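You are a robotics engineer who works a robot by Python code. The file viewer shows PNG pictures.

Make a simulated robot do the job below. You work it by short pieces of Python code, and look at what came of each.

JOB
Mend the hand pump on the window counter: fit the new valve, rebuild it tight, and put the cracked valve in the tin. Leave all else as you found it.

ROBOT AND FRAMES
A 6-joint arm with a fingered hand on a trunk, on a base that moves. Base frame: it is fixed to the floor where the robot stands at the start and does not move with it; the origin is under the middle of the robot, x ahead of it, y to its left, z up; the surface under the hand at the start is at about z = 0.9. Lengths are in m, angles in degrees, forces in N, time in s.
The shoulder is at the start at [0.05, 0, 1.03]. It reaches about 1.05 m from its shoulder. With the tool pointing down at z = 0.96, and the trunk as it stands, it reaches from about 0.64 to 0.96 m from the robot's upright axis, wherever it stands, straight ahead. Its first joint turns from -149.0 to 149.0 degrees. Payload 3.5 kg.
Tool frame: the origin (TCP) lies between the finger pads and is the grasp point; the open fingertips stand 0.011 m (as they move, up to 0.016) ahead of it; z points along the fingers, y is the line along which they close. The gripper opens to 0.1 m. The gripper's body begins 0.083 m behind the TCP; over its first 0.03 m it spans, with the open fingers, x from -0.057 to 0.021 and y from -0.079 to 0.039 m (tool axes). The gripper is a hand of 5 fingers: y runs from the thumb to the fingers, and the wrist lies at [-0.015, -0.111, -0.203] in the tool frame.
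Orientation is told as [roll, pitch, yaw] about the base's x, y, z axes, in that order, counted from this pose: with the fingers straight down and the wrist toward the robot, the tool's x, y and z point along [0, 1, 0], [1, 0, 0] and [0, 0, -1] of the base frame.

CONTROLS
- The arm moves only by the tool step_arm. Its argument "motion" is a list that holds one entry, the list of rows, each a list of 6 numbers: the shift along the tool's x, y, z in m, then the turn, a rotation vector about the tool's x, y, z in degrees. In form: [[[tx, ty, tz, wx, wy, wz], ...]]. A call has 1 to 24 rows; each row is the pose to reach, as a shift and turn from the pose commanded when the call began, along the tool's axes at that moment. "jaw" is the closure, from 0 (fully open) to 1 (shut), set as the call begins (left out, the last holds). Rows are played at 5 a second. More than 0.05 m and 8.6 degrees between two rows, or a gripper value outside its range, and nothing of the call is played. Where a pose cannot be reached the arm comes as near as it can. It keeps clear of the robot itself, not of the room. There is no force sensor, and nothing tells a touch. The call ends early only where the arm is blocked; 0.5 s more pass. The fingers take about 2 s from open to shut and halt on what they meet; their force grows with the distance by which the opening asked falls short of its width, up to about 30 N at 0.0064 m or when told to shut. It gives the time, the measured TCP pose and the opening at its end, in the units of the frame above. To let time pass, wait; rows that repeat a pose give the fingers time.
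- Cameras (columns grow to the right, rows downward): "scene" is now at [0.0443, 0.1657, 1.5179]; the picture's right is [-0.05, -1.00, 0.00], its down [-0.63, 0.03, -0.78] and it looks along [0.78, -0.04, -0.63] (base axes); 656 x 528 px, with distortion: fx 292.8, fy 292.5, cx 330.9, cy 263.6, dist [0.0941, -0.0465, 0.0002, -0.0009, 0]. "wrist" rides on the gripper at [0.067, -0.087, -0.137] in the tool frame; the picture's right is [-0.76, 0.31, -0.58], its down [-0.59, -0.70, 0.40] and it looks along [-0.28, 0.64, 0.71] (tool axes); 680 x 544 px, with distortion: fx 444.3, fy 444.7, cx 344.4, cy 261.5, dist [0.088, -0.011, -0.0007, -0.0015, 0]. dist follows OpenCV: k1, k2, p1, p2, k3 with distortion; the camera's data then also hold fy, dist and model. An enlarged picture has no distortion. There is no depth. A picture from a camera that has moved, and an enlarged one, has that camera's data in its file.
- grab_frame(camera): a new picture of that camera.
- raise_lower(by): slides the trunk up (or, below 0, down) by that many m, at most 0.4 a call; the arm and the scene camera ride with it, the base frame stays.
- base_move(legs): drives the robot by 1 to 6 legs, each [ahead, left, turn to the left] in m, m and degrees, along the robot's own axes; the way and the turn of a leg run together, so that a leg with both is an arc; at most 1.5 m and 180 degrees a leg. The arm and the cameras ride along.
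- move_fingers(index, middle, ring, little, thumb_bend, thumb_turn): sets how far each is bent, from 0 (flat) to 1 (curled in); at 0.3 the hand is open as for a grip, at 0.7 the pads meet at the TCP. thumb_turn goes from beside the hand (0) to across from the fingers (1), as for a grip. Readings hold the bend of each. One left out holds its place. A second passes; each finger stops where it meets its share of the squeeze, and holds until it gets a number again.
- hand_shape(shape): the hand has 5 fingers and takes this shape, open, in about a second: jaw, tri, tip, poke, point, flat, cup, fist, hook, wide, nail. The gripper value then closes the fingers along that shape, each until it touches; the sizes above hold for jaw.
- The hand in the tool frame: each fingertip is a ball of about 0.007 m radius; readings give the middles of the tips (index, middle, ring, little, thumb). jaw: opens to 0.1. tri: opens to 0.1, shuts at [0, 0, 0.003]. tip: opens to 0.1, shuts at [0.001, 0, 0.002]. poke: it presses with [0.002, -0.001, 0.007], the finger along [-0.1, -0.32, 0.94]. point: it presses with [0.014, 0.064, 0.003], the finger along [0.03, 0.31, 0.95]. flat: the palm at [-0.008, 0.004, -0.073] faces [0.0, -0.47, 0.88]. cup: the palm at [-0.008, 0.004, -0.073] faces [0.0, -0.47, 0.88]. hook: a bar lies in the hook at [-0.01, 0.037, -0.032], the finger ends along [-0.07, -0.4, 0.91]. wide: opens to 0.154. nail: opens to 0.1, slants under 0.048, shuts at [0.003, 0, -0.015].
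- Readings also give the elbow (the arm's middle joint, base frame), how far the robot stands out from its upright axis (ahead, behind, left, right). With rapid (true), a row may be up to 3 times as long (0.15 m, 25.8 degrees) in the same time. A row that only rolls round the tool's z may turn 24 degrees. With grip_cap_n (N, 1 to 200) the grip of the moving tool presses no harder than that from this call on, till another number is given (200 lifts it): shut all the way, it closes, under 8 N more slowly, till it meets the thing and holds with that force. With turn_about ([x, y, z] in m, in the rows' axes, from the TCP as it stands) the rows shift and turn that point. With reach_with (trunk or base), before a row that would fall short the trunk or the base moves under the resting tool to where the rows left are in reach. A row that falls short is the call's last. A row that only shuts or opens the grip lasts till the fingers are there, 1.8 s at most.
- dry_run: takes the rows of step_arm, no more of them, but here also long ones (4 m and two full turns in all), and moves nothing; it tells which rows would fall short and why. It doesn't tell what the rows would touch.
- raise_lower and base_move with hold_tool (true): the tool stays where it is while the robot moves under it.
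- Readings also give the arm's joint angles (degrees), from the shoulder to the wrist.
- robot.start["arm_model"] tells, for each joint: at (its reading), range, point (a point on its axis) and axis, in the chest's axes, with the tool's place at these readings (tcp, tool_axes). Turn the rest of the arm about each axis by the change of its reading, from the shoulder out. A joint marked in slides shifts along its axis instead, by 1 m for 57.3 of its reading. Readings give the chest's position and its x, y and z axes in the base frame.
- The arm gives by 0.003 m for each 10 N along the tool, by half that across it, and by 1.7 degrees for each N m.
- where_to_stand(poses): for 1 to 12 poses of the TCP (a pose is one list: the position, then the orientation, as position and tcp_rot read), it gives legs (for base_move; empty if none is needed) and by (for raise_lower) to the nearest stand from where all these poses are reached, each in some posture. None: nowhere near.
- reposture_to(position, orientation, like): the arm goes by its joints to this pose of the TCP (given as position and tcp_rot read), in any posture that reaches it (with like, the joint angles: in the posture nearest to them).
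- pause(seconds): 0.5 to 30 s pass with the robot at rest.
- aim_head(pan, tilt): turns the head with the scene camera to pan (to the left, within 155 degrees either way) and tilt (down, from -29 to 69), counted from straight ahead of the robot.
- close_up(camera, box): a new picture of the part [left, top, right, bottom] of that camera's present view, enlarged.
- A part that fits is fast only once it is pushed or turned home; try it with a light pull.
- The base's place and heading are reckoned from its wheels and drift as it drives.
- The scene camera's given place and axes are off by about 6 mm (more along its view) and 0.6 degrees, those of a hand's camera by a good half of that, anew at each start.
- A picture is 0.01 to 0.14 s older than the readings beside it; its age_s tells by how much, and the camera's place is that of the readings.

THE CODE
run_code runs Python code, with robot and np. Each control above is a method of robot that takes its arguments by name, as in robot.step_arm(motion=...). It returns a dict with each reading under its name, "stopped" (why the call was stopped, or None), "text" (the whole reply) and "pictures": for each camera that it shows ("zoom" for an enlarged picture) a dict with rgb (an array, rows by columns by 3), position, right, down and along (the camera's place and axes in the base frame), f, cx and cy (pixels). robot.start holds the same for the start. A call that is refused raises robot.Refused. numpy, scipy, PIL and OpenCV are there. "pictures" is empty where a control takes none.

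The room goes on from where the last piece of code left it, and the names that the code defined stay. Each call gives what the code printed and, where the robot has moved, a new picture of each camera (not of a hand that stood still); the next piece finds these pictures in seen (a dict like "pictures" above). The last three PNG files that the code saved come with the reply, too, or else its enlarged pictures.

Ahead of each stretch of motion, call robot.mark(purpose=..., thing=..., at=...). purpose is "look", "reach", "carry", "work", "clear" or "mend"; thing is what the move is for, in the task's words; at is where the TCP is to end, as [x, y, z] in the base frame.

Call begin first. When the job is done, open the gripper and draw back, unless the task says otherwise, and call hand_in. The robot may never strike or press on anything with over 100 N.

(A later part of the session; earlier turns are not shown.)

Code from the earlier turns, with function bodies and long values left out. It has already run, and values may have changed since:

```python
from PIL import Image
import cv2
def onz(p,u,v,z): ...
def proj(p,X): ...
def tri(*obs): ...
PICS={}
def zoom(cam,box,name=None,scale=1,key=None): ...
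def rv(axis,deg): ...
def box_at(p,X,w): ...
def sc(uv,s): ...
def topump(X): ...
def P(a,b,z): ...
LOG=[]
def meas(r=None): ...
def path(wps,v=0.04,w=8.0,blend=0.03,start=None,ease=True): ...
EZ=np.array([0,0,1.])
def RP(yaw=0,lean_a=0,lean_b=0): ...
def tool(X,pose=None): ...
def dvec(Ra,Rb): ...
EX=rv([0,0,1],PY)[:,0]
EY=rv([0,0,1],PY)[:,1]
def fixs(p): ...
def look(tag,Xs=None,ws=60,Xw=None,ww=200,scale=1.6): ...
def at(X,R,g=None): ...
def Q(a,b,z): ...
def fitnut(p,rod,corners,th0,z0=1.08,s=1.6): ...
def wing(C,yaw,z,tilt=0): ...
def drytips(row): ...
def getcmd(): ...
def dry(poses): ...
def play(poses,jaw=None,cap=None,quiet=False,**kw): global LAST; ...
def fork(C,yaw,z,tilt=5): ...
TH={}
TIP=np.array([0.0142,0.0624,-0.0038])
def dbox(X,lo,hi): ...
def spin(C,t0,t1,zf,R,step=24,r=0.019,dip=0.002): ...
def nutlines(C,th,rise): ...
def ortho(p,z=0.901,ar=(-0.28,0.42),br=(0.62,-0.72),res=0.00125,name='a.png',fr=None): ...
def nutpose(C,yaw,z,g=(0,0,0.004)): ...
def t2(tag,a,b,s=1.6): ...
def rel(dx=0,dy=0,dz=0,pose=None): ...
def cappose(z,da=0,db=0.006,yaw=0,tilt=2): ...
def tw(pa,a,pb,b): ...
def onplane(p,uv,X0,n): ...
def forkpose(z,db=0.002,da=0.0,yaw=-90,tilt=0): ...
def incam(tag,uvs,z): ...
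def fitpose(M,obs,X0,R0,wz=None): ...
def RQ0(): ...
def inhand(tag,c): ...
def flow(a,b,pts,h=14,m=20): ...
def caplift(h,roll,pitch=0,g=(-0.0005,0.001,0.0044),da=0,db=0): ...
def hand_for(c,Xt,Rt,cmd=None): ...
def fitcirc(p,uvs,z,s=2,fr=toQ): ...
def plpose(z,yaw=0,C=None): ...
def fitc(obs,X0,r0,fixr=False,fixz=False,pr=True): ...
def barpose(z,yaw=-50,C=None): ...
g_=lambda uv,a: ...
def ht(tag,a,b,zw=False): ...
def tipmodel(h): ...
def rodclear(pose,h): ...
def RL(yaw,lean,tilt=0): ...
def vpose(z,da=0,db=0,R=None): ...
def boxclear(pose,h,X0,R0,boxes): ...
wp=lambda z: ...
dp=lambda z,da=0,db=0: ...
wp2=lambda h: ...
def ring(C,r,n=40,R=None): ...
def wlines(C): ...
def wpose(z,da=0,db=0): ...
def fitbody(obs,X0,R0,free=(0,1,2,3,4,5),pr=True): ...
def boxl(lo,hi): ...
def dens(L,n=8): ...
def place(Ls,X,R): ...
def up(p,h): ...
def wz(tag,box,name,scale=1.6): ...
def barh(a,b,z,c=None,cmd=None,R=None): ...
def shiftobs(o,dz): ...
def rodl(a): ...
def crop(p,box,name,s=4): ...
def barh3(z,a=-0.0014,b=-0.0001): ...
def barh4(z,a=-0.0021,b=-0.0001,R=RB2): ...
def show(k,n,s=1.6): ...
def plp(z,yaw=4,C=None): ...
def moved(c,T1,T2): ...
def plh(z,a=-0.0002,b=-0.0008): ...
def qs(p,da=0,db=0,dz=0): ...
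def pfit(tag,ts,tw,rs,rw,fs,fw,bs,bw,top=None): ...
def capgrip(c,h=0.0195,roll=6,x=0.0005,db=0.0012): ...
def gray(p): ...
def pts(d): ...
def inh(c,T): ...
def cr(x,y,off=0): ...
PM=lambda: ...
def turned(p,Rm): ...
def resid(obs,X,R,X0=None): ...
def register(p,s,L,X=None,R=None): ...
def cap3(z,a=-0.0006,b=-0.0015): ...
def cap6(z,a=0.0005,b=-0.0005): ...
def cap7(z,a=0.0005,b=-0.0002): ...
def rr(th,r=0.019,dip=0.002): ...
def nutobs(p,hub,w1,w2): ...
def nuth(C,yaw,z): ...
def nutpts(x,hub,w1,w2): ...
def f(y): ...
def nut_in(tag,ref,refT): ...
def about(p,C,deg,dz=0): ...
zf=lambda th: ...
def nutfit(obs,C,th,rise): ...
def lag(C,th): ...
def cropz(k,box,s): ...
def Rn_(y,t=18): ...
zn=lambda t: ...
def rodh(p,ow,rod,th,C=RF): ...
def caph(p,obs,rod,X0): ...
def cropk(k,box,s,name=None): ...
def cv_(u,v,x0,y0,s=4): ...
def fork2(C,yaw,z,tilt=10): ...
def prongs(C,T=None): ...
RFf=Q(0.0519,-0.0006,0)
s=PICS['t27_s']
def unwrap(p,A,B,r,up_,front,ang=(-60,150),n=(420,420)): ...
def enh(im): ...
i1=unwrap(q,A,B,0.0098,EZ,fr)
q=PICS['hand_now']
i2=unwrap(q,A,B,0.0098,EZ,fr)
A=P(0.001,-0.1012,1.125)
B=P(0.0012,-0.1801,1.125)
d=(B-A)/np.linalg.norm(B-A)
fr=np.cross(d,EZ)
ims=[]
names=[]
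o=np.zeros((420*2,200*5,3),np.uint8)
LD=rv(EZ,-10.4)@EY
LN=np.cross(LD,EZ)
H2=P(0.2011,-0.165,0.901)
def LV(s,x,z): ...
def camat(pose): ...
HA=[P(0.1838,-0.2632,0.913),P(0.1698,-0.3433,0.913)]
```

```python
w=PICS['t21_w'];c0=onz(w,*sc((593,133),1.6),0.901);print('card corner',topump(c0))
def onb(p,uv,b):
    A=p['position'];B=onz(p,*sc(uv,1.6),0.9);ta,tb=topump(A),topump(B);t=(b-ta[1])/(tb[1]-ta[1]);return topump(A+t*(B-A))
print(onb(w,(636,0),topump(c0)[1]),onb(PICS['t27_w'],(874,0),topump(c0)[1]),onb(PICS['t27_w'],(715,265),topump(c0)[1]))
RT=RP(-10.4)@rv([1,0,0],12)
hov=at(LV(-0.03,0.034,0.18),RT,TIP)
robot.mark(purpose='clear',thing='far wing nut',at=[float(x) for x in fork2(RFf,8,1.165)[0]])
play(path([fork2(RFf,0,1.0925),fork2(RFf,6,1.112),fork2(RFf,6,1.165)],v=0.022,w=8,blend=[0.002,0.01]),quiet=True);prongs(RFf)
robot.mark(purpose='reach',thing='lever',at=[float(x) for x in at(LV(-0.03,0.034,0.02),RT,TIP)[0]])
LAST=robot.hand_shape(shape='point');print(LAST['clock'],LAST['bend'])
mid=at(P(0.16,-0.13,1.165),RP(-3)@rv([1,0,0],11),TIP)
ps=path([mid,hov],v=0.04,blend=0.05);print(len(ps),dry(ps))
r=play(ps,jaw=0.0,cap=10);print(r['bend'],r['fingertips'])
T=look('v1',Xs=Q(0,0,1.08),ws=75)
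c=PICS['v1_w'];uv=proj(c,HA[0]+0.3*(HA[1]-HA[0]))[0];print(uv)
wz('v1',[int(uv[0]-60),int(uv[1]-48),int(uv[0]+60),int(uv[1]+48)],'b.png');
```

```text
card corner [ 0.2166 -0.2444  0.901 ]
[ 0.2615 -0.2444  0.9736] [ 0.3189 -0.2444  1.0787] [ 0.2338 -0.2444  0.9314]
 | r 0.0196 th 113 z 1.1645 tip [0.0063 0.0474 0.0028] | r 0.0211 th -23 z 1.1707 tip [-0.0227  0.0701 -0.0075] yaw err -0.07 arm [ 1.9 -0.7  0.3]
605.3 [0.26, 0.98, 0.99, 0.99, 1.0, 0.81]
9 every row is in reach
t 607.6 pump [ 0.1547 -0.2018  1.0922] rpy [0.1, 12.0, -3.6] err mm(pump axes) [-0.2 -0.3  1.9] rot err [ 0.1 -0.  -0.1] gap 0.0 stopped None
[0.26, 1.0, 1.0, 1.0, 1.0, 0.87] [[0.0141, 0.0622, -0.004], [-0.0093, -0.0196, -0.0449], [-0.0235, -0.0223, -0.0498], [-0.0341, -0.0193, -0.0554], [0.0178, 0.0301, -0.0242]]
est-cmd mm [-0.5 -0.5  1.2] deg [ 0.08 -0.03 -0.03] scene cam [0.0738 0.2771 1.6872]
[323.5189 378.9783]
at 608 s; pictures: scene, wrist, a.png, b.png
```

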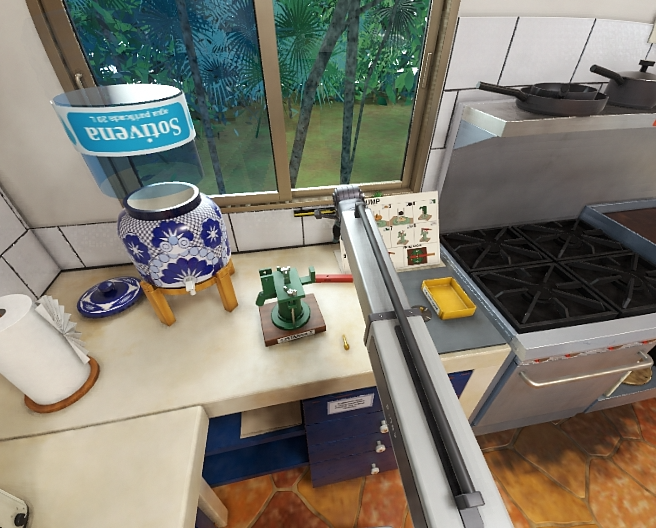

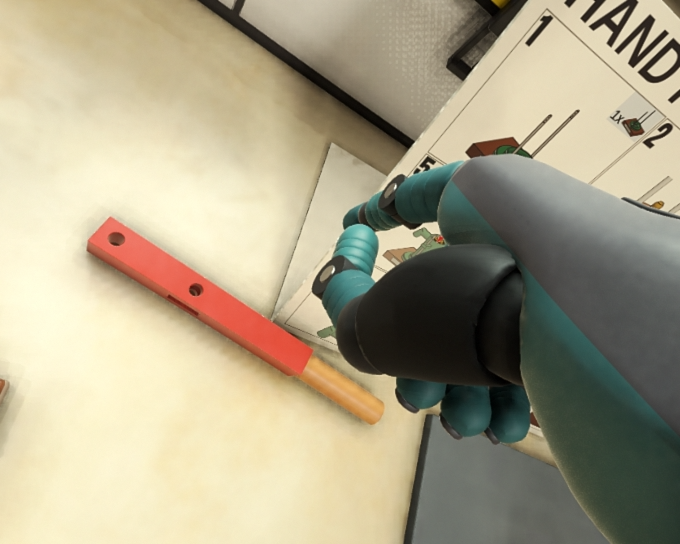

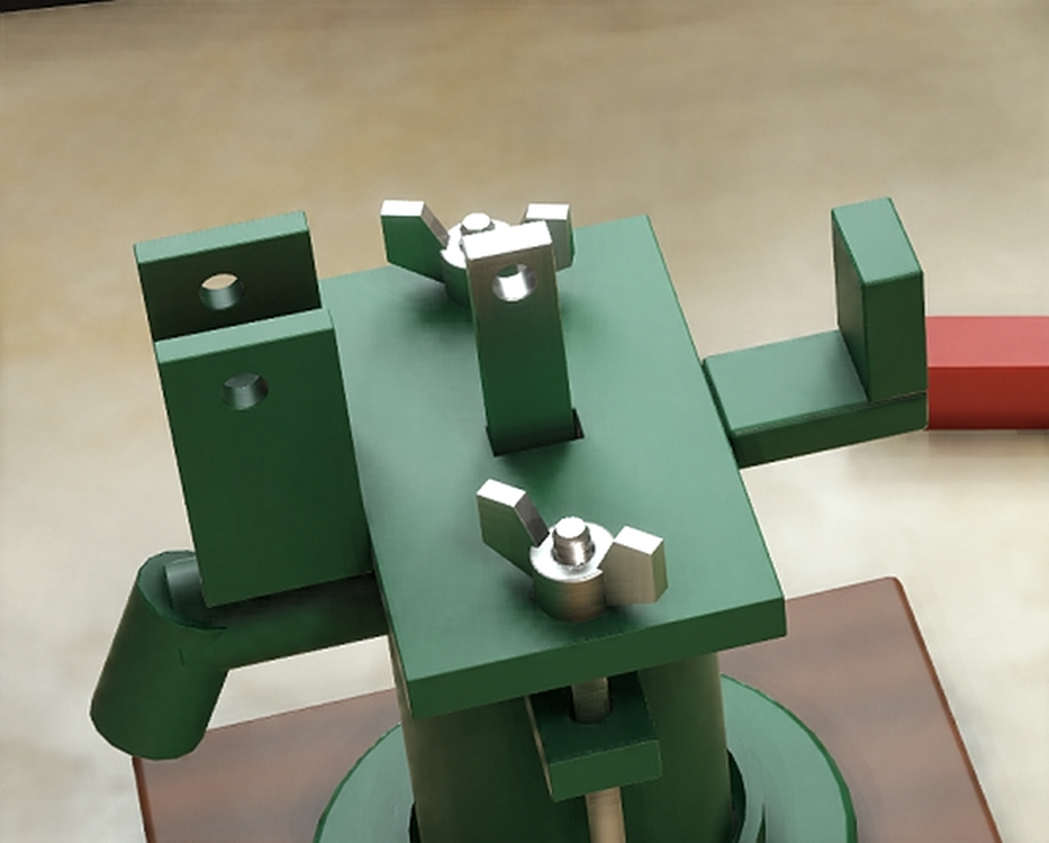

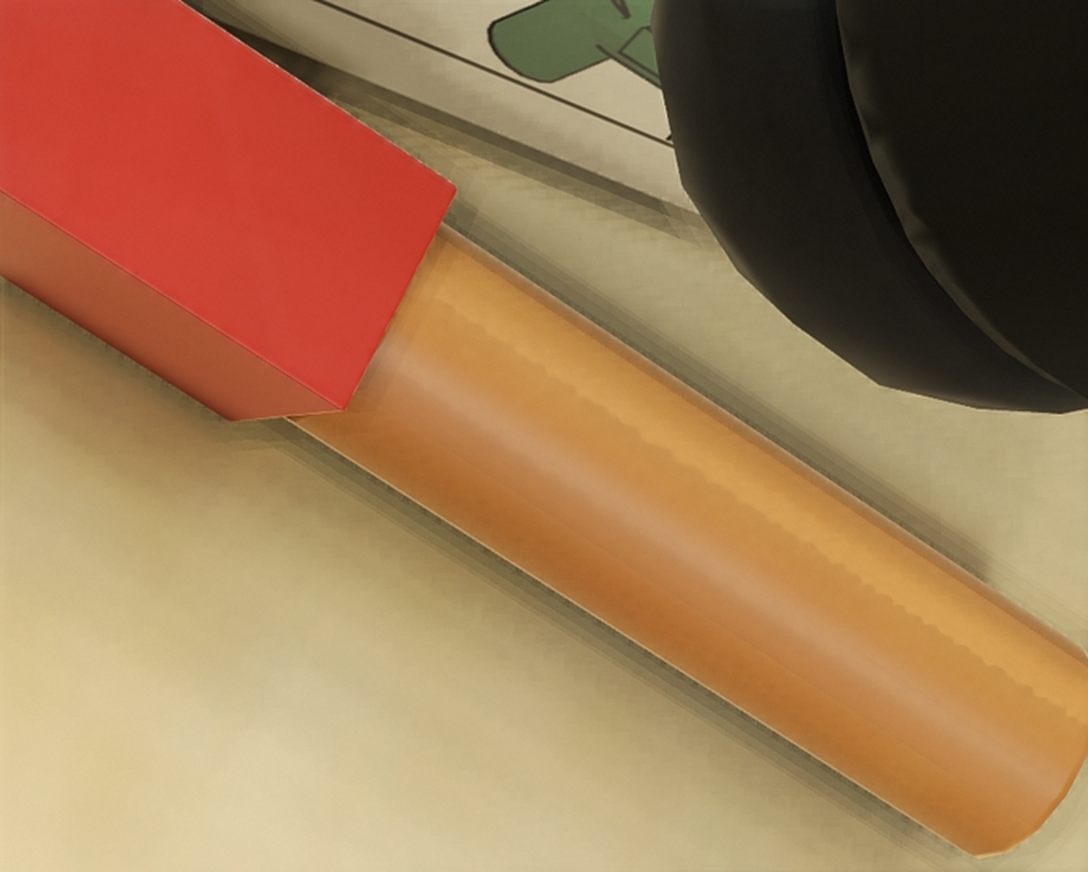

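```python
q=PICS['v1_wzb']
a1=onz(q,*sc((457,188),1.6),0.925);a2=onz(q,*sc((344,409),1.6),0.925);a3=onz(q,*sc((231,420),1.6),0.901);print(topump(a1),topump(a2),topump(a3))
A=(a1+a2)/2-0.012*EZ;B=A-0.078*LD
i3=unwrap(q,A,B,0.0100,EZ,-LN,ang=(-20,170),n=(570,420))
g=PICS['glc_w'];A0=P(0.001,-0.1012,1.125);B0=P(0.0012,-0.1801,1.125)
i4=unwrap(g,A0,B0,0.0098,EZ,-EX,ang=(-20,170),n=(570,420))
o=np.zeros((570,1260,3),np.uint8);o[:,:420]=np.clip(i3,0,255);o[:,420:840]=enh(i3)[...,None];o[:,840:]=np.clip(i4,0,255)
for a_ in (0,45,90,135): cv2.putText(o,str(a_),(2,int((170-a_)*3)),0,.5,(0,0,255),1)
Image.fromarray(o).save('a.png');print(i3[::12,100:320].mean(1).round().astype(int).tolist())
```

```text
[ 0.1949 -0.2658  0.925 ] [ 0.1738 -0.2621  0.925 ] [ 0.1738 -0.2621  0.901 ]
[[172, 118, 62], [168, 116, 61], [168, 115, 61], [169, 116, 61], [173, 120, 63], [180, 127, 67], [185, 131, 68], [186, 132, 68], [188, 133, 68], [191, 136, 70], [194, 139, 71], [197, 143, 73], [202, 147, 77], [207, 152, 81], [209, 155, 84], [210, 156, 85], [209, 155, 84], [199, 144, 77], [198, 142, 75], [198, 140, 73], [198, 140, 73], [198, 140, 74], [197, 140, 79], [198, 144, 87], [199, 147, 95], [199, 150, 101], [197, 148, 99], [192, 139, 90], [189, 132, 80], [188, 129, 74], [186, 126, 70], [182, 121, 64], [184, 120, 61], [181, 116, 56], [179, 112, 53], [175, 109, 50], [174, 108, 50], [172, 107, 49], [170, 106, 49], [169, 107, 51], [169, 109, 53], [168, 111, 56], [168, 113, 59], [169, 115, 62], [168, 116, 63], [168, 117, 64], [168, 118, 65], [167, 117, 64]]
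at 608 s; pictures: a.png
```

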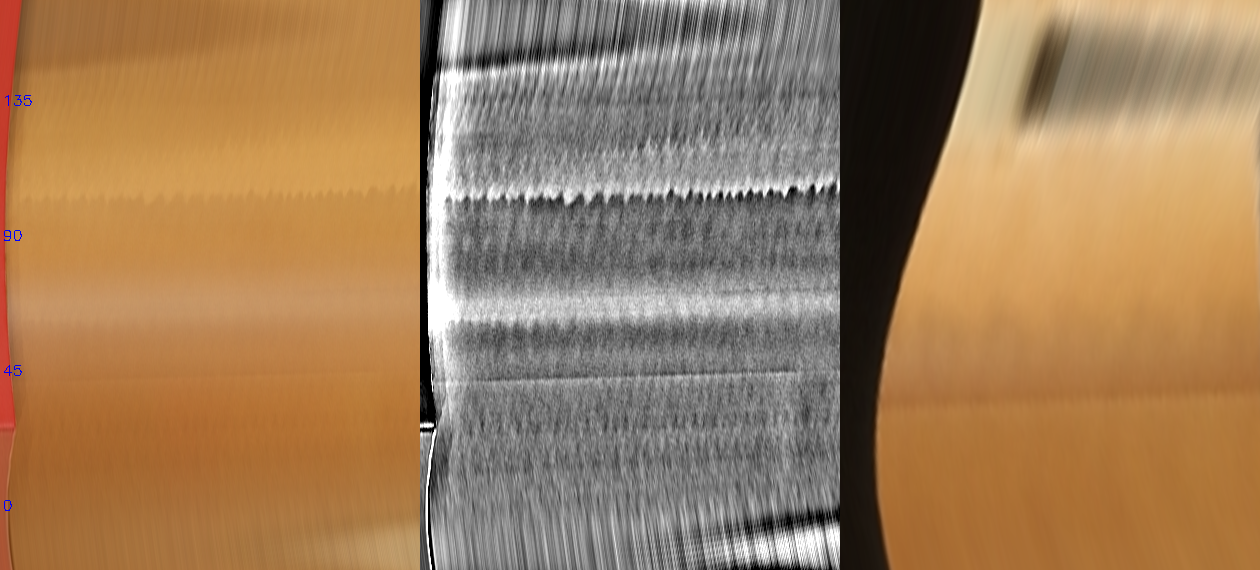

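```python
w=PICS['v1_w'];e1=onz(w,110,216.5,0.925);e2=onz(w,87,239.5,0.925)
mid_r=(a1+a2)/2;mid_l=(e1+e2)/2;LD=(mid_l-mid_r)/np.linalg.norm(mid_l-mid_r);LN=np.cross(LD,EZ)
H2=mid_r+0.0995*LD;H2[2]=0.901
print(topump(H2),np.degrees(np.arctan2(LD@EX,LD@EY)),np.linalg.norm(mid_l-mid_r),TH)
def tp(x,z,s=-0.04): return at(LV(s,x,z),RT,TIP)
ps=path([tp(0.0345,0.05),tp(0.0335,0.0195)],v=0.03,blend=0.005)
r=play(ps);print(r['fingertips'][0])
T=look('v2',Xw=LV(-0.04,0.015,0.02),ww=260)
b_=T[0]+T[1]@np.array(r['fingertips'][0]);print('ball x,z',(b_-H2)@LN+0.011,b_[2]-0.901)
```

```text
[ 0.2015 -0.1659  0.901 ] 9.913310043941577 0.17173898409295105 {'ip': array([ 0.0233,  0.0088, -0.0258]), 'mcp': array([ 0.0149, -0.0195, -0.0477]), 'tip': array([ 0.0183,  0.0304, -0.0254])}
t 609.4 pump [ 0.1549 -0.2136  0.9281] rpy [0.2, 11.9, -3.5] err mm(pump axes) [ 1.5 -1.6 -1.7] rot err [ 0.2 -0.1 -0. ] gap 0.0 stopped None
[0.0141, 0.0622, -0.004]
est-cmd mm [ 0.9 -1.2 -1.5] deg [ 0.12 -0.11 -0.  ] scene cam [0.0739 0.2771 1.6872]
ball x,z 0.03449206707105232 0.01838303338231151
at 609 s; pictures: scene, wrist, b.png
```

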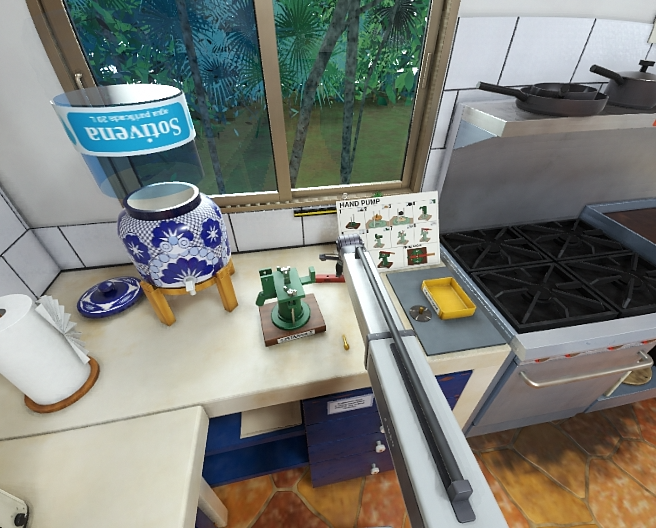

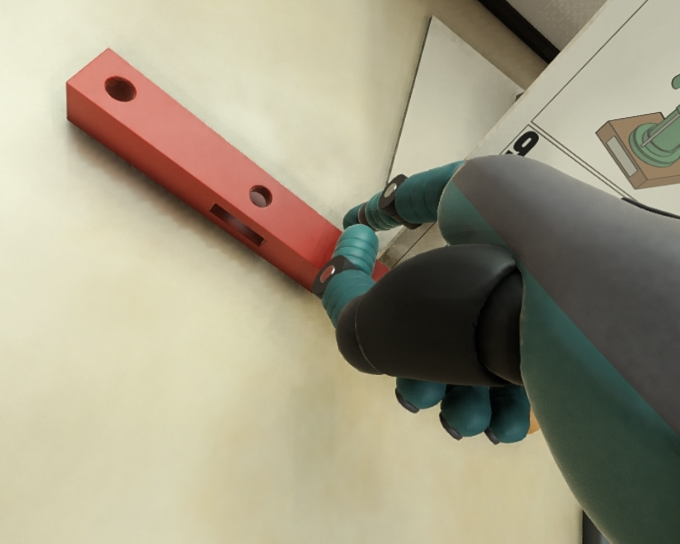

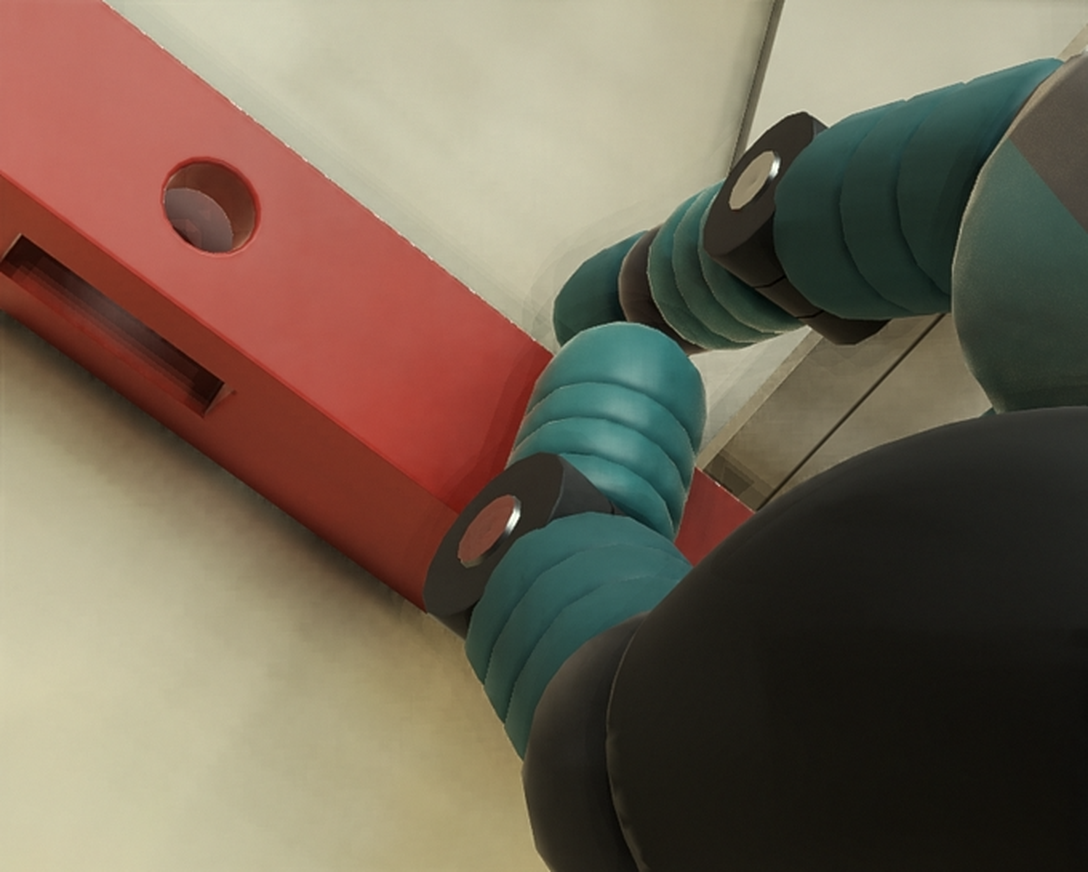

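```python
pts_=[(0.030,0.0195),(0.0265,0.0200),(0.023,0.0228),(0.019,0.0258),(0.0145,0.0283),(0.0095,0.0300),(0.004,0.0312),(-0.001,0.0325),(-0.004,0.036),(-0.006,0.046)]
robot.mark(purpose='work',thing='lever',at=[float(x) for x in tp(*pts_[-1])[0]])
r=play([tp(*p_) for p_ in pts_]);print(r['fingertips'][0])
T=look('v3',Xs=LV(0.02,0,0.02),ws=50,Xw=LV(0.0,-0.01,0.02),ww=360)
```

```text
t 611.8 pump [ 0.1145 -0.2042  0.9557] rpy [0.1, 11.9, -3.5] err mm(pump axes) [-0.   1.  -0.6] rot err [ 0.1 -0.1 -0. ] gap 0.0931 stopped None
[0.0132, 0.0617, -0.0043]
est-cmd mm [-0.8 -0.2 -0.2] deg [ 0.07 -0.14  0.  ] scene cam [0.0736 0.2771 1.6872]
at 612 s; pictures: scene, wrist, a.png, b.png
```

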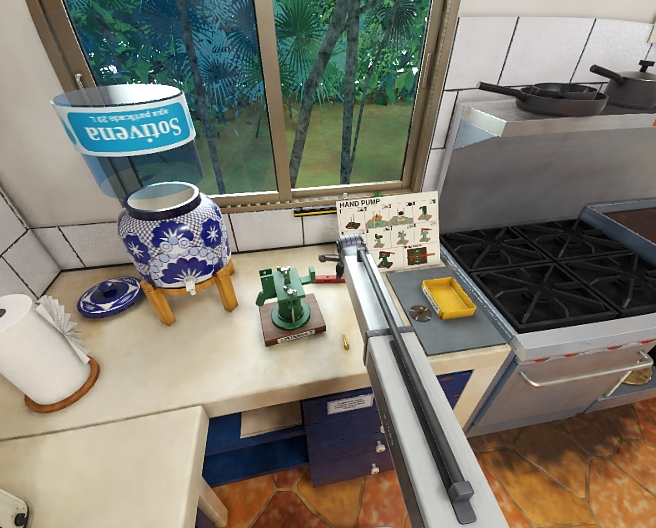

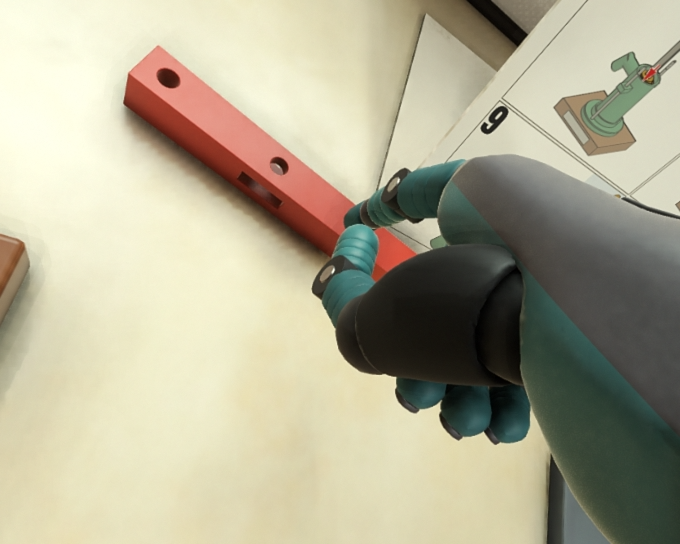

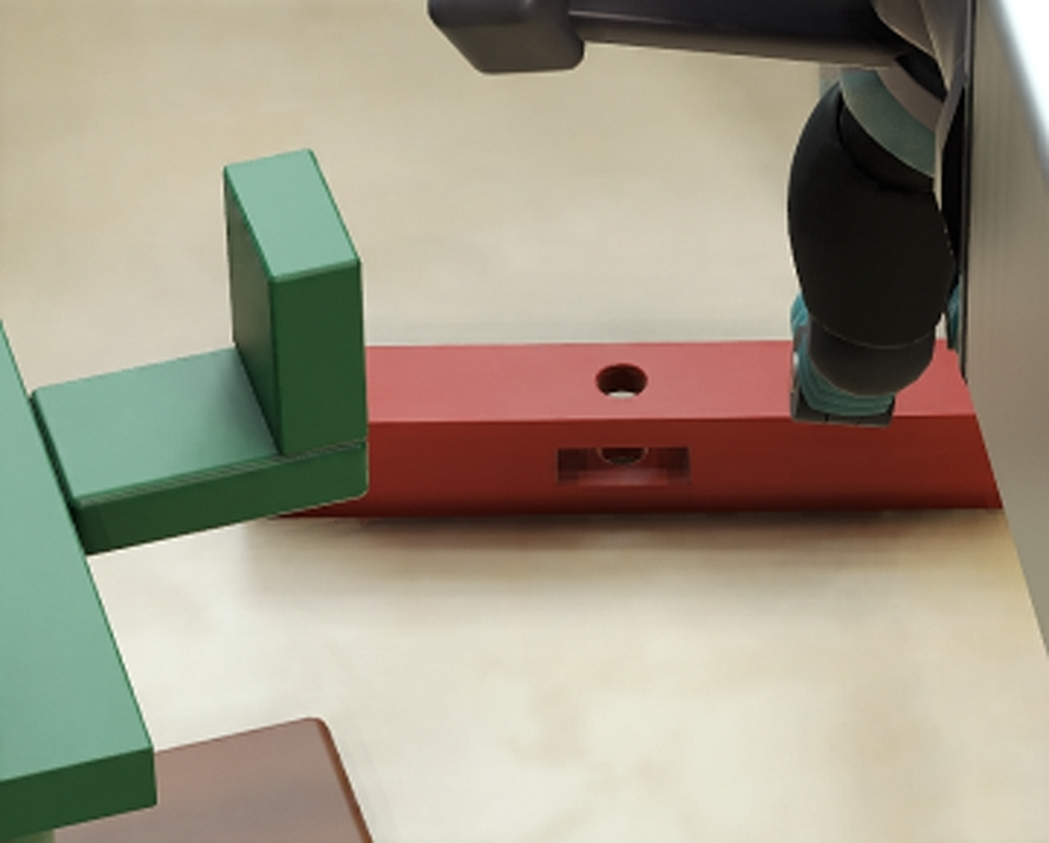

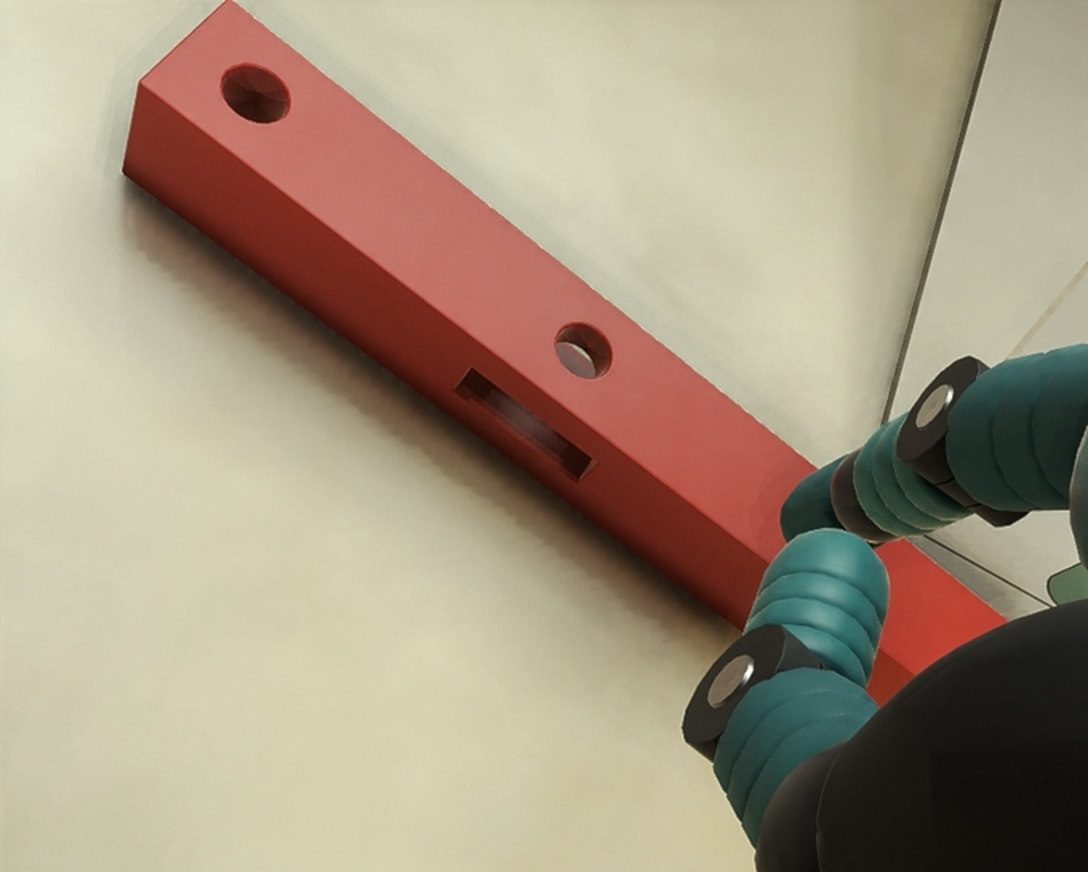

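```python
def levside(p,hole1,hole2,sc_=1.6,z=0.925):
    h1=onz(p,*sc(hole1,sc_),z);h2=onz(p,*sc(hole2,sc_),z);d=h1-h2
    print('hole2',topump(h2).round(4),'x shift',((h2-H2)@LN).round(4),'s',((h2-H2)@LD).round(4),'dist',np.linalg.norm(d).round(4),'angle',np.degrees(np.arctan2(d@EX,d@EY)).round(2));return h1,h2
levside(PICS['v2_w'],(120,88.5),(260,195.5),1)
h1,h2=levside(PICS['v3_wz'],(255,93),(583,350))
```

```text
hole2 [ 0.2012 -0.1644  0.925 ] x shift -0.0005 s 0.0014 dist 0.0589 angle 9.97
hole2 [ 0.1962 -0.1637  0.925 ] x shift -0.0056 s 0.0013 dist 0.0594 angle 9.26
at 612 s; pictures: none, as the robot has not moved
```

```python
LD=(h1-h2)/np.linalg.norm(h1-h2);LN=np.cross(LD,EZ);H2=h2-0.001*LD;H2[2]=0.901
robot.mark(purpose='mend',thing='lever',at=[float(x) for x in tp(-0.036,0.026,-0.043)[0]])
r=play([tp(0.003,0.039,-0.042),tp(0.005,0.033,-0.043),tp(0.005,0.0292,-0.043)]);print(r['fingertips'][0])
T=look('v4',Xw=LV(-0.01,0.0,0.02),ww=360)
b_=T[0]+T[1]@np.array(r['fingertips'][0]);print('ball x,z',(b_-H2)@LN+0.011,b_[2]-0.901)
```

```text
t 613.0 pump [ 0.119  -0.2093  0.939 ] rpy [0.1, 11.8, -3.5] err mm(pump axes) [-0.8 -0.3 -0.5] rot err [ 0.1 -0.2 -0. ] gap 0.0 stopped None
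[0.0138, 0.0614, -0.0032]
est-cmd mm [-1.5 -0.8 -0.2] deg [ 0.11 -0.23 -0.01] scene cam [0.0735 0.2771 1.6873]
ball x,z 0.002576924039127312 0.028901069990983297
at 613 s; pictures: scene, wrist, b.png
```

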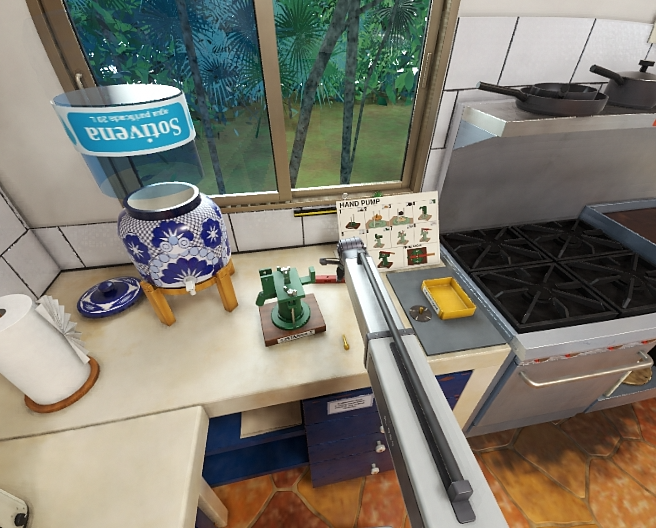

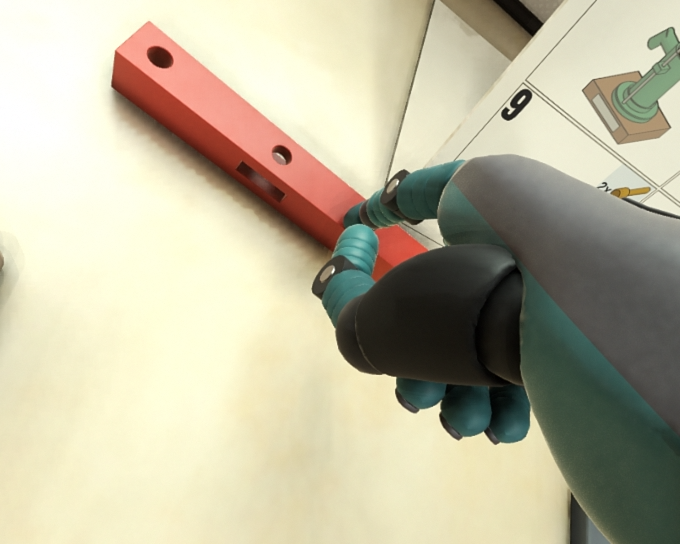

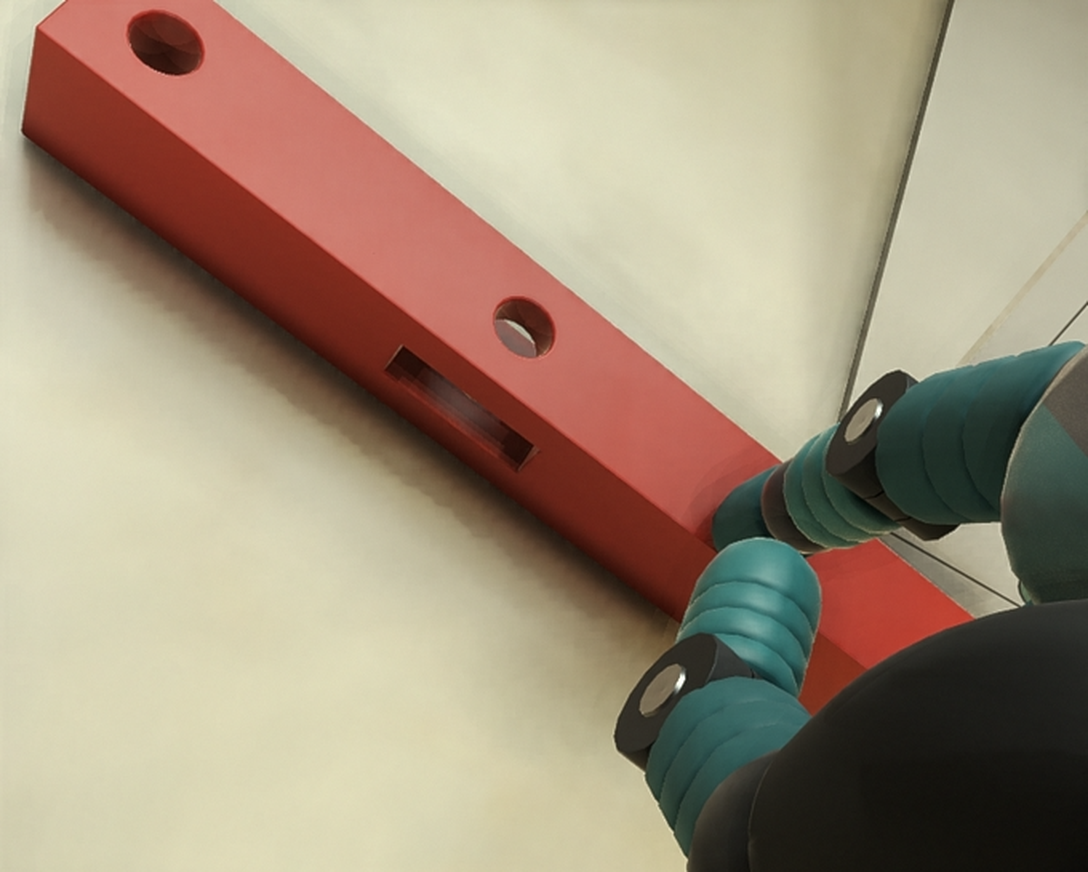

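```python
zc=0.0265
for k in range(2):
    r=play([tp(0.006,zc,-0.043)]);m=meas();b_=m[0]+m[1]@np.array(r['fingertips'][0]);zb=b_[2]-0.901
    print(r['fingertips'][0],'ball x,z',((b_-H2)@LN+0.011).round(4),zb.round(4),'cmd',zc)
    if zb-zc>0.0012: break
    zc-=0.002
else: zc+=0.002
T=look('v5',Xw=LV(-0.01,0.0,0.02),ww=360)
```

```text
t 613.7 pump [ 0.1187 -0.2086  0.9382] rpy [0.2, 11.4, -3.5] err mm(pump axes) [-2.1  0.5  1.4] rot err [ 0.2 -0.6 -0. ] gap 0.0 stopped None
[0.0142, 0.0635, -0.0036] ball x,z 0.005 0.0282 cmd 0.0265
est-cmd mm [-1.6 -0.4  1.2] deg [ 0.11 -0.59 -0.03] scene cam [0.0729 0.277  1.6873]
at 614 s; pictures: scene, wrist, b.png
```

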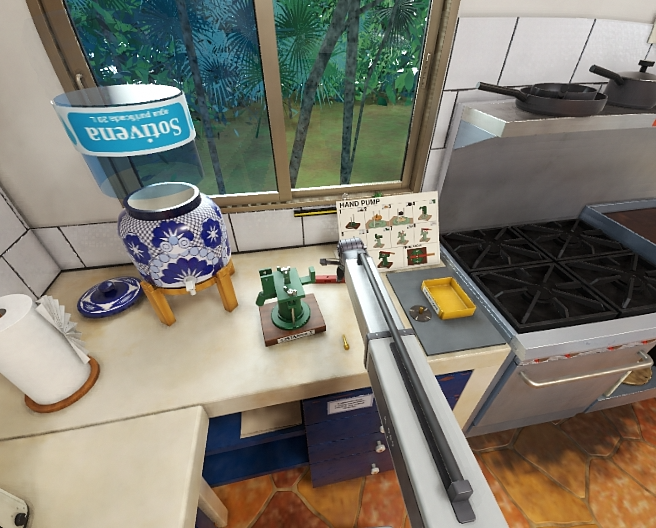

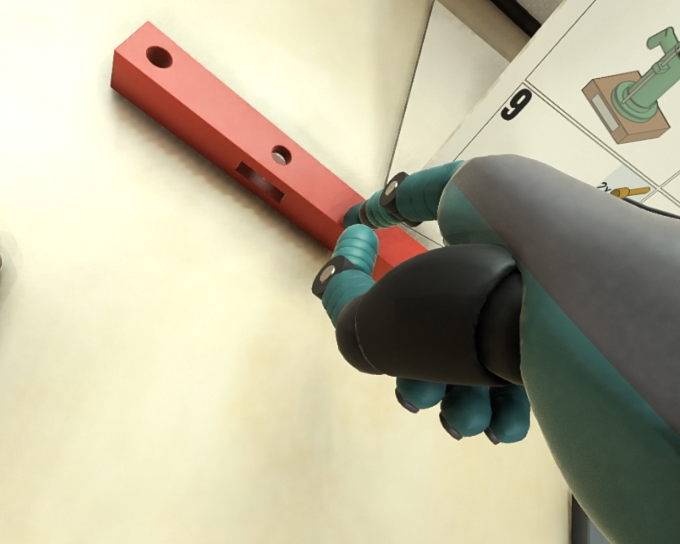

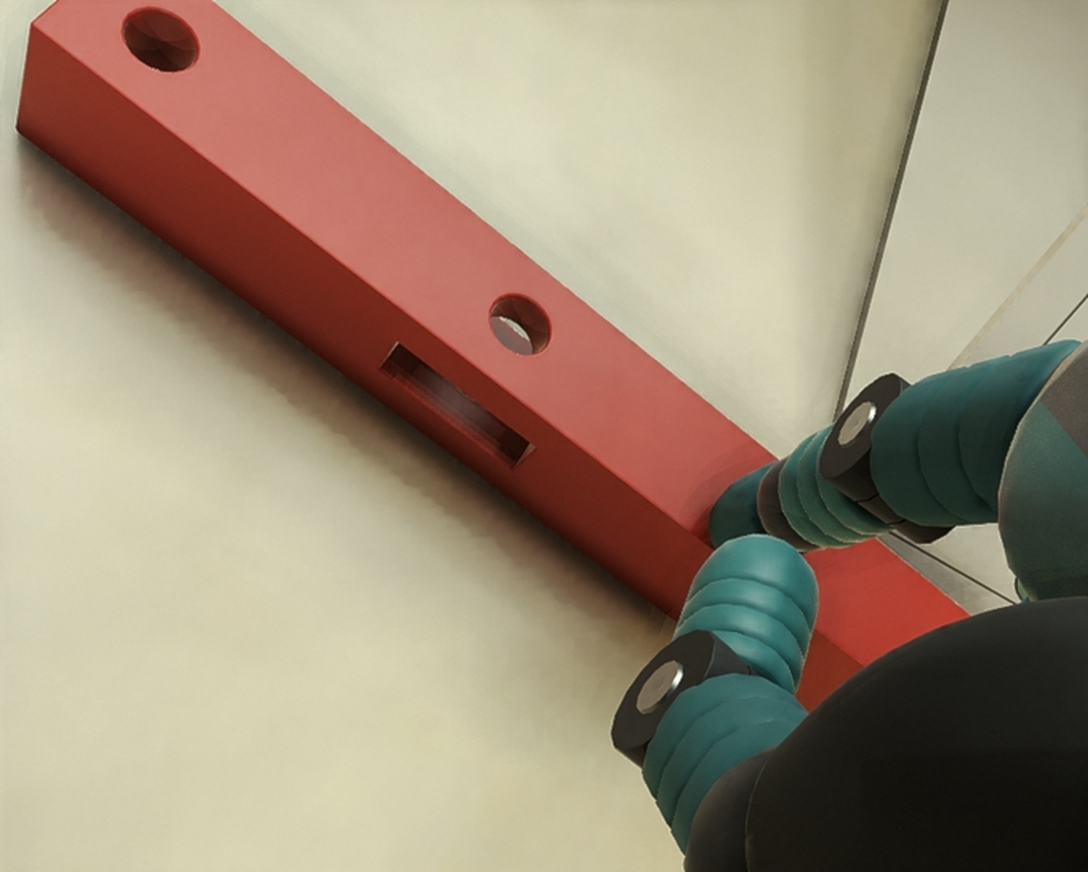

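```python
pts_=[(0.002,0.0266),(-0.003,0.0268),(-0.008,0.0264),(-0.013,0.0252),(-0.018,0.0233),(-0.023,0.0218),(-0.030,0.0218),(-0.038,0.025),(-0.041,0.036),(-0.035,0.058)]
r=play([tp(*p_,-0.043) for p_ in pts_]);print(r['fingertips'][0])
T=look('v6',Xs=LV(0.02,-0.02,0.02),ws=50,Xw=LV(0.0,-0.01,0.02),ww=360)
```

```text
t 616.3 pump [ 0.0795 -0.2012  0.9683] rpy [0.1, 12.0, -3.6] err mm(pump axes) [-0.8  1.4  0. ] rot err [ 0.1 -0.  -0.1] gap 0.0931 stopped None
[0.0142, 0.0635, -0.0036]
est-cmd mm [-1.5 -0.2  0. ] deg [ 0.09 -0.04 -0.05] scene cam [0.0736 0.2771 1.6872]
at 616 s; pictures: scene, wrist, a.png, b.png
```

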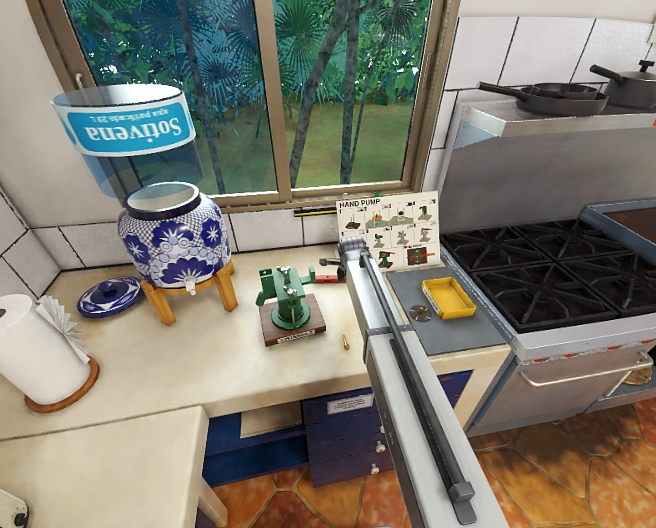

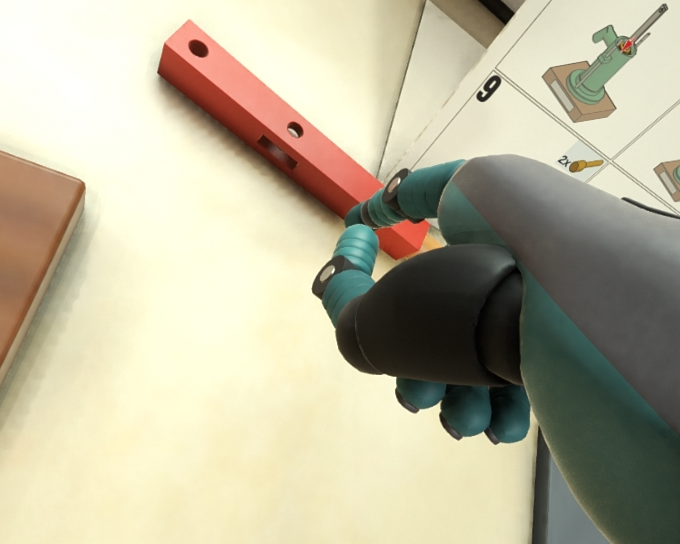

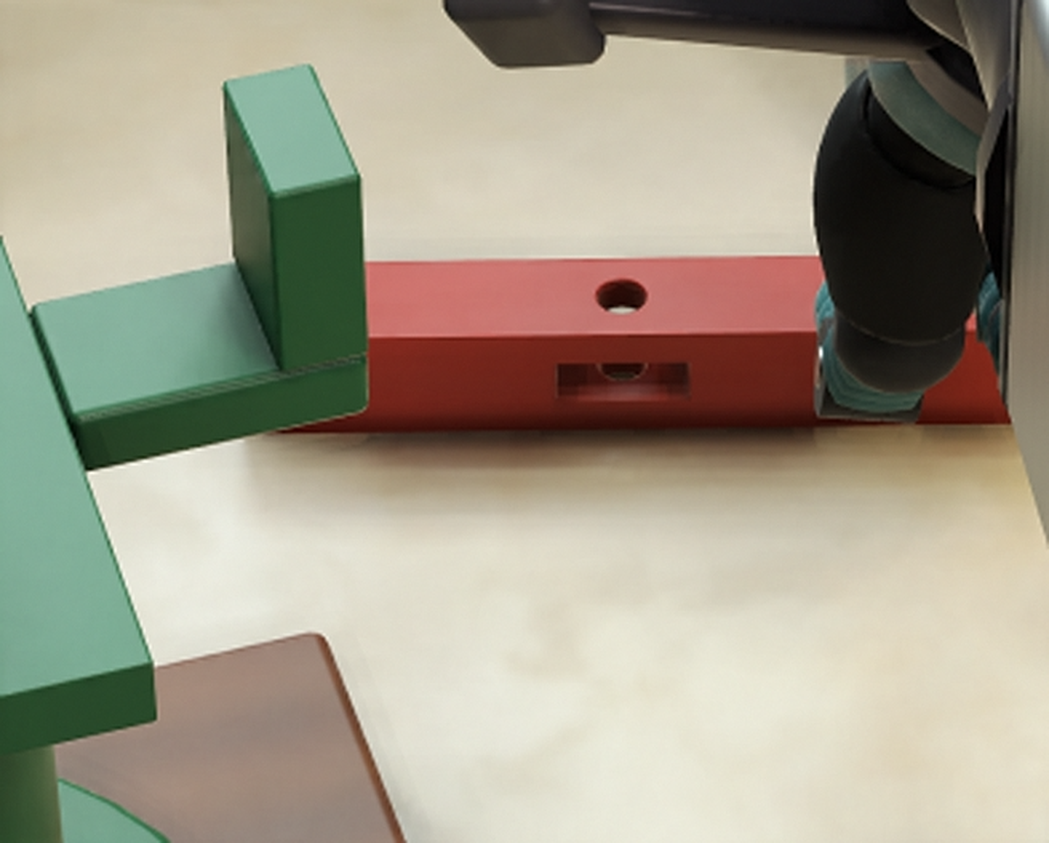

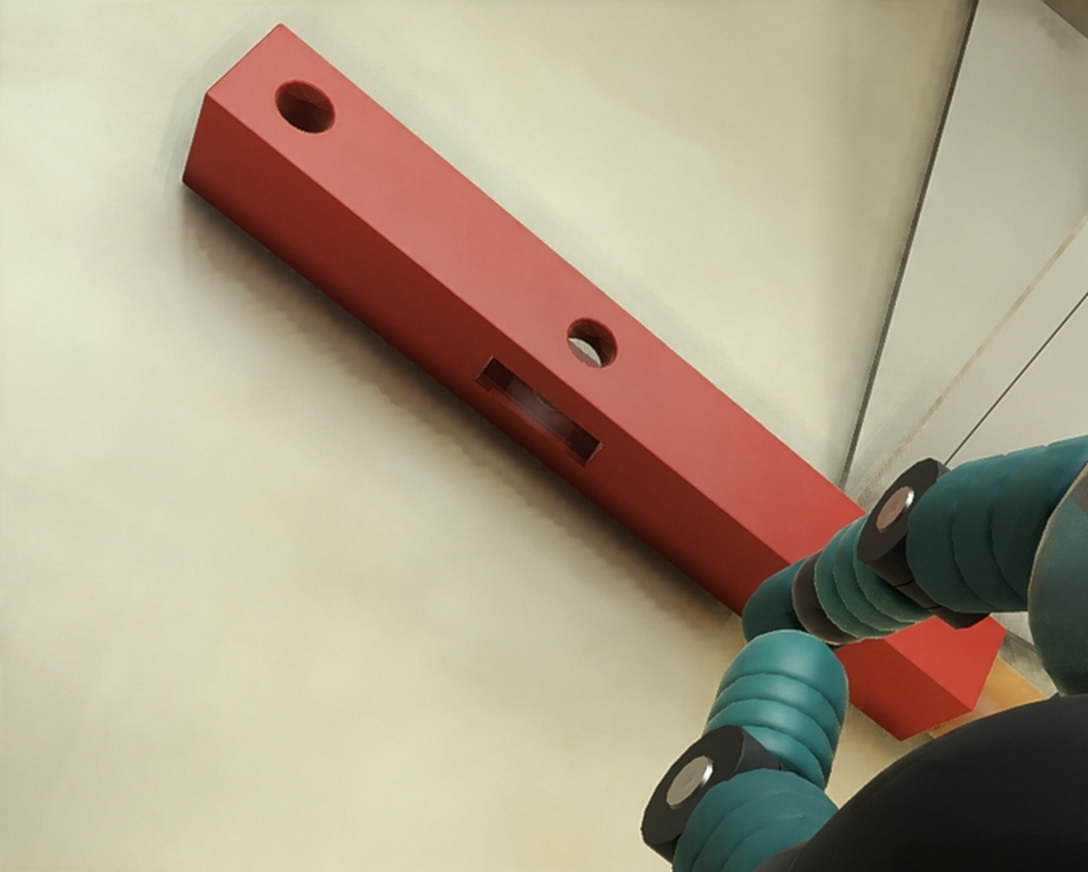

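```python
for i,(c,R,r) in enumerate(LOG):
    if r.get('shape')=='tri':
        e=np.array(r['position'])-c;print(i,r['clock'],topump(c).round(3),'err',(1000*e).round(1),r['tcp_rot'],r['chest position'],r['chest axes'][0],r['finger_gap'])
for k in ('gl_w','glc_w','glu_w','ll_w'):
    p=PICS[k];print(k,(1000*(p['T'][0]-p['cmd'][0])).round(1),dvec(p['T'][1],p['cmd'][1]).round(2))
LM={'h1':(0.012,0.060,0),'h2':(0.012,0,0)}
w=PICS['v6_wz'];s=PICS['v6_sz']
print('tri hole2',topump(tri((w,*sc((591,342),1.6)),(s,*sc((621,296),1.6)))[0]))
# lever frame: x across (far +), y along, z up, as it lies
o=[('p',(0.011,0.072,0.024),(281,23)),('p',(-0.011,0.072,0.024),(206,95)),('p',(-0.011,0.072,0),(183,179)),('p',(0,0.06,0.024),(304,106)),('p',(0,0,0.024),(591,342)),('p',(-0.011,-0.0995,0.024),(973,709)),('p',(-0.011,-0.0995,0),(901,740)),('p',(0.011,-0.0995,0.024),(1006,628))]
XL,RLv=fitbody([(w,1.6,o)],H2,np.c_[LN,LD,EZ],(0,1,2,5))[:2]
fitbody([(w,1.6,o),(s,1.6,[('p',(0,0,0.024),(621,296))])],H2,np.c_[LN,LD,EZ],(0,1,2,5));
```

```text
23 53.2 [-0.001 -0.04   1.161] err [ 0.8 -0.8 -0.1] [-0.2, -0.1, 7.4] [0.0275, 0.1119, 1.1988] [1.0, 0.001, 0.0006] 0.0476
24 54.1 [-0.001 -0.04   1.131] err [ 0.9 -1.4 -0.8] [-0.2, 0.0, 7.4] [0.0291, 0.111, 1.199] [1.0, 0.001, 0.0005] 0.0476
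25 57.5 [-0.001 -0.04   1.131] err [ 0.8 -1.6 -0.6] [-0.2, -0.1, 7.3] [0.0292, 0.111, 1.199] [1.0, 0.001, 0.0005] 0.0151
26 59.0 [-0.001 -0.04   1.171] err [-0.  -2.  -2.4] [-0.1, 0.0, 7.4] [0.0295, 0.1111, 1.199] [1.0, 0.001, 0.0002] 0.0135
27 63.0 [ 0.13 -0.24  0.93] err [-0.9 -1.4 -1.3] [-7.7, 0.2, 5.4] [0.0294, 0.1105, 1.199] [1.0, 0.001, 0.0003] 0.0001
28 64.5 [ 0.07 -0.23  1.02] err [-0.3 -1.2 -1.1] [-0.1, 0.0, 14.6] [0.0293, 0.1105, 1.199] [1.0, 0.001, 0.0004] 0.0001
gl_w [ 0.6 -2.1 -0.1] [-0.14 -0.12 -0.1 ]
glc_w [ 0.8 -1.9 -0.1] [-0.16 -0.13 -0.21]
glu_w [ 0.5 -2.1 -1.5] [-0.06 -0.04 -0.12]
ll_w [-1.4 -2.8 -0.6] [-0.18  0.09 -0.14]
tri hole2 [ 0.1896 -0.1624  0.9313]
Q [ 0.1513 -0.1793  0.8985] P [ 0.1969 -0.1644  0.8985] rot about a,b,z (Q) [  0.     0.   -17.11] res mm max/rms 0.54 0.3
Q [ 0.1512 -0.1793  0.8988] P [ 0.1968 -0.1644  0.8988] rot about a,b,z (Q) [  0.     0.   -17.09] res mm max/rms 1.5 0.48
at 616 s; pictures: none, as the robot has not moved
```

```python
H2=XL.copy();LN,LD=RLv[:,0].copy(),RLv[:,1].copy()
robot.mark(purpose='mend',thing='lever',at=[float(x) for x in tp(-0.04,0.03,-0.043)[0]])
def bl():
    m=meas();t=np.array(LAST['fingertips'][0]);b_=m[0]+m[1]@t;c_=tool(TIP)
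    print('  tip',t,'ball x,z',((b_-H2)@LN+0.011).round(4),(b_[2]-H2[2]).round(4),'cmd',((c_-H2)@LN+0.011).round(4),(c_[2]-H2[2]).round(4))
ps=path([tp(-0.004,0.048,-0.043),tp(0.0055,0.038,-0.043),tp(0.0055,0.0263,-0.043)],v=0.014,blend=0.005)
play(ps,cap=30,quiet=True);bl()
play([tp(*p_,-0.043) for p_ in [(0.002,0.0261),(-0.002,0.0261),(-0.006,0.0263),(-0.009,0.0265)]],quiet=True);bl()
T=look('v7',Xs=LV(0.02,-0.0,0.02),ws=50,Xw=LV(0.0,0.0,0.02),ww=360)
```

```text
tip [ 0.0139  0.0626 -0.0031] ball x,z 0.0051 0.0305 cmd 0.0055 0.0263
  tip [ 0.0144  0.063  -0.0045] ball x,z -0.0056 0.0306 cmd -0.009 0.0265
est-cmd mm [ 1.9 -0.   3.2] deg [-0.05 -0.9  -0.09] scene cam [0.0731 0.277  1.6873]
at 619 s; pictures: scene, wrist, a.png, b.png
```

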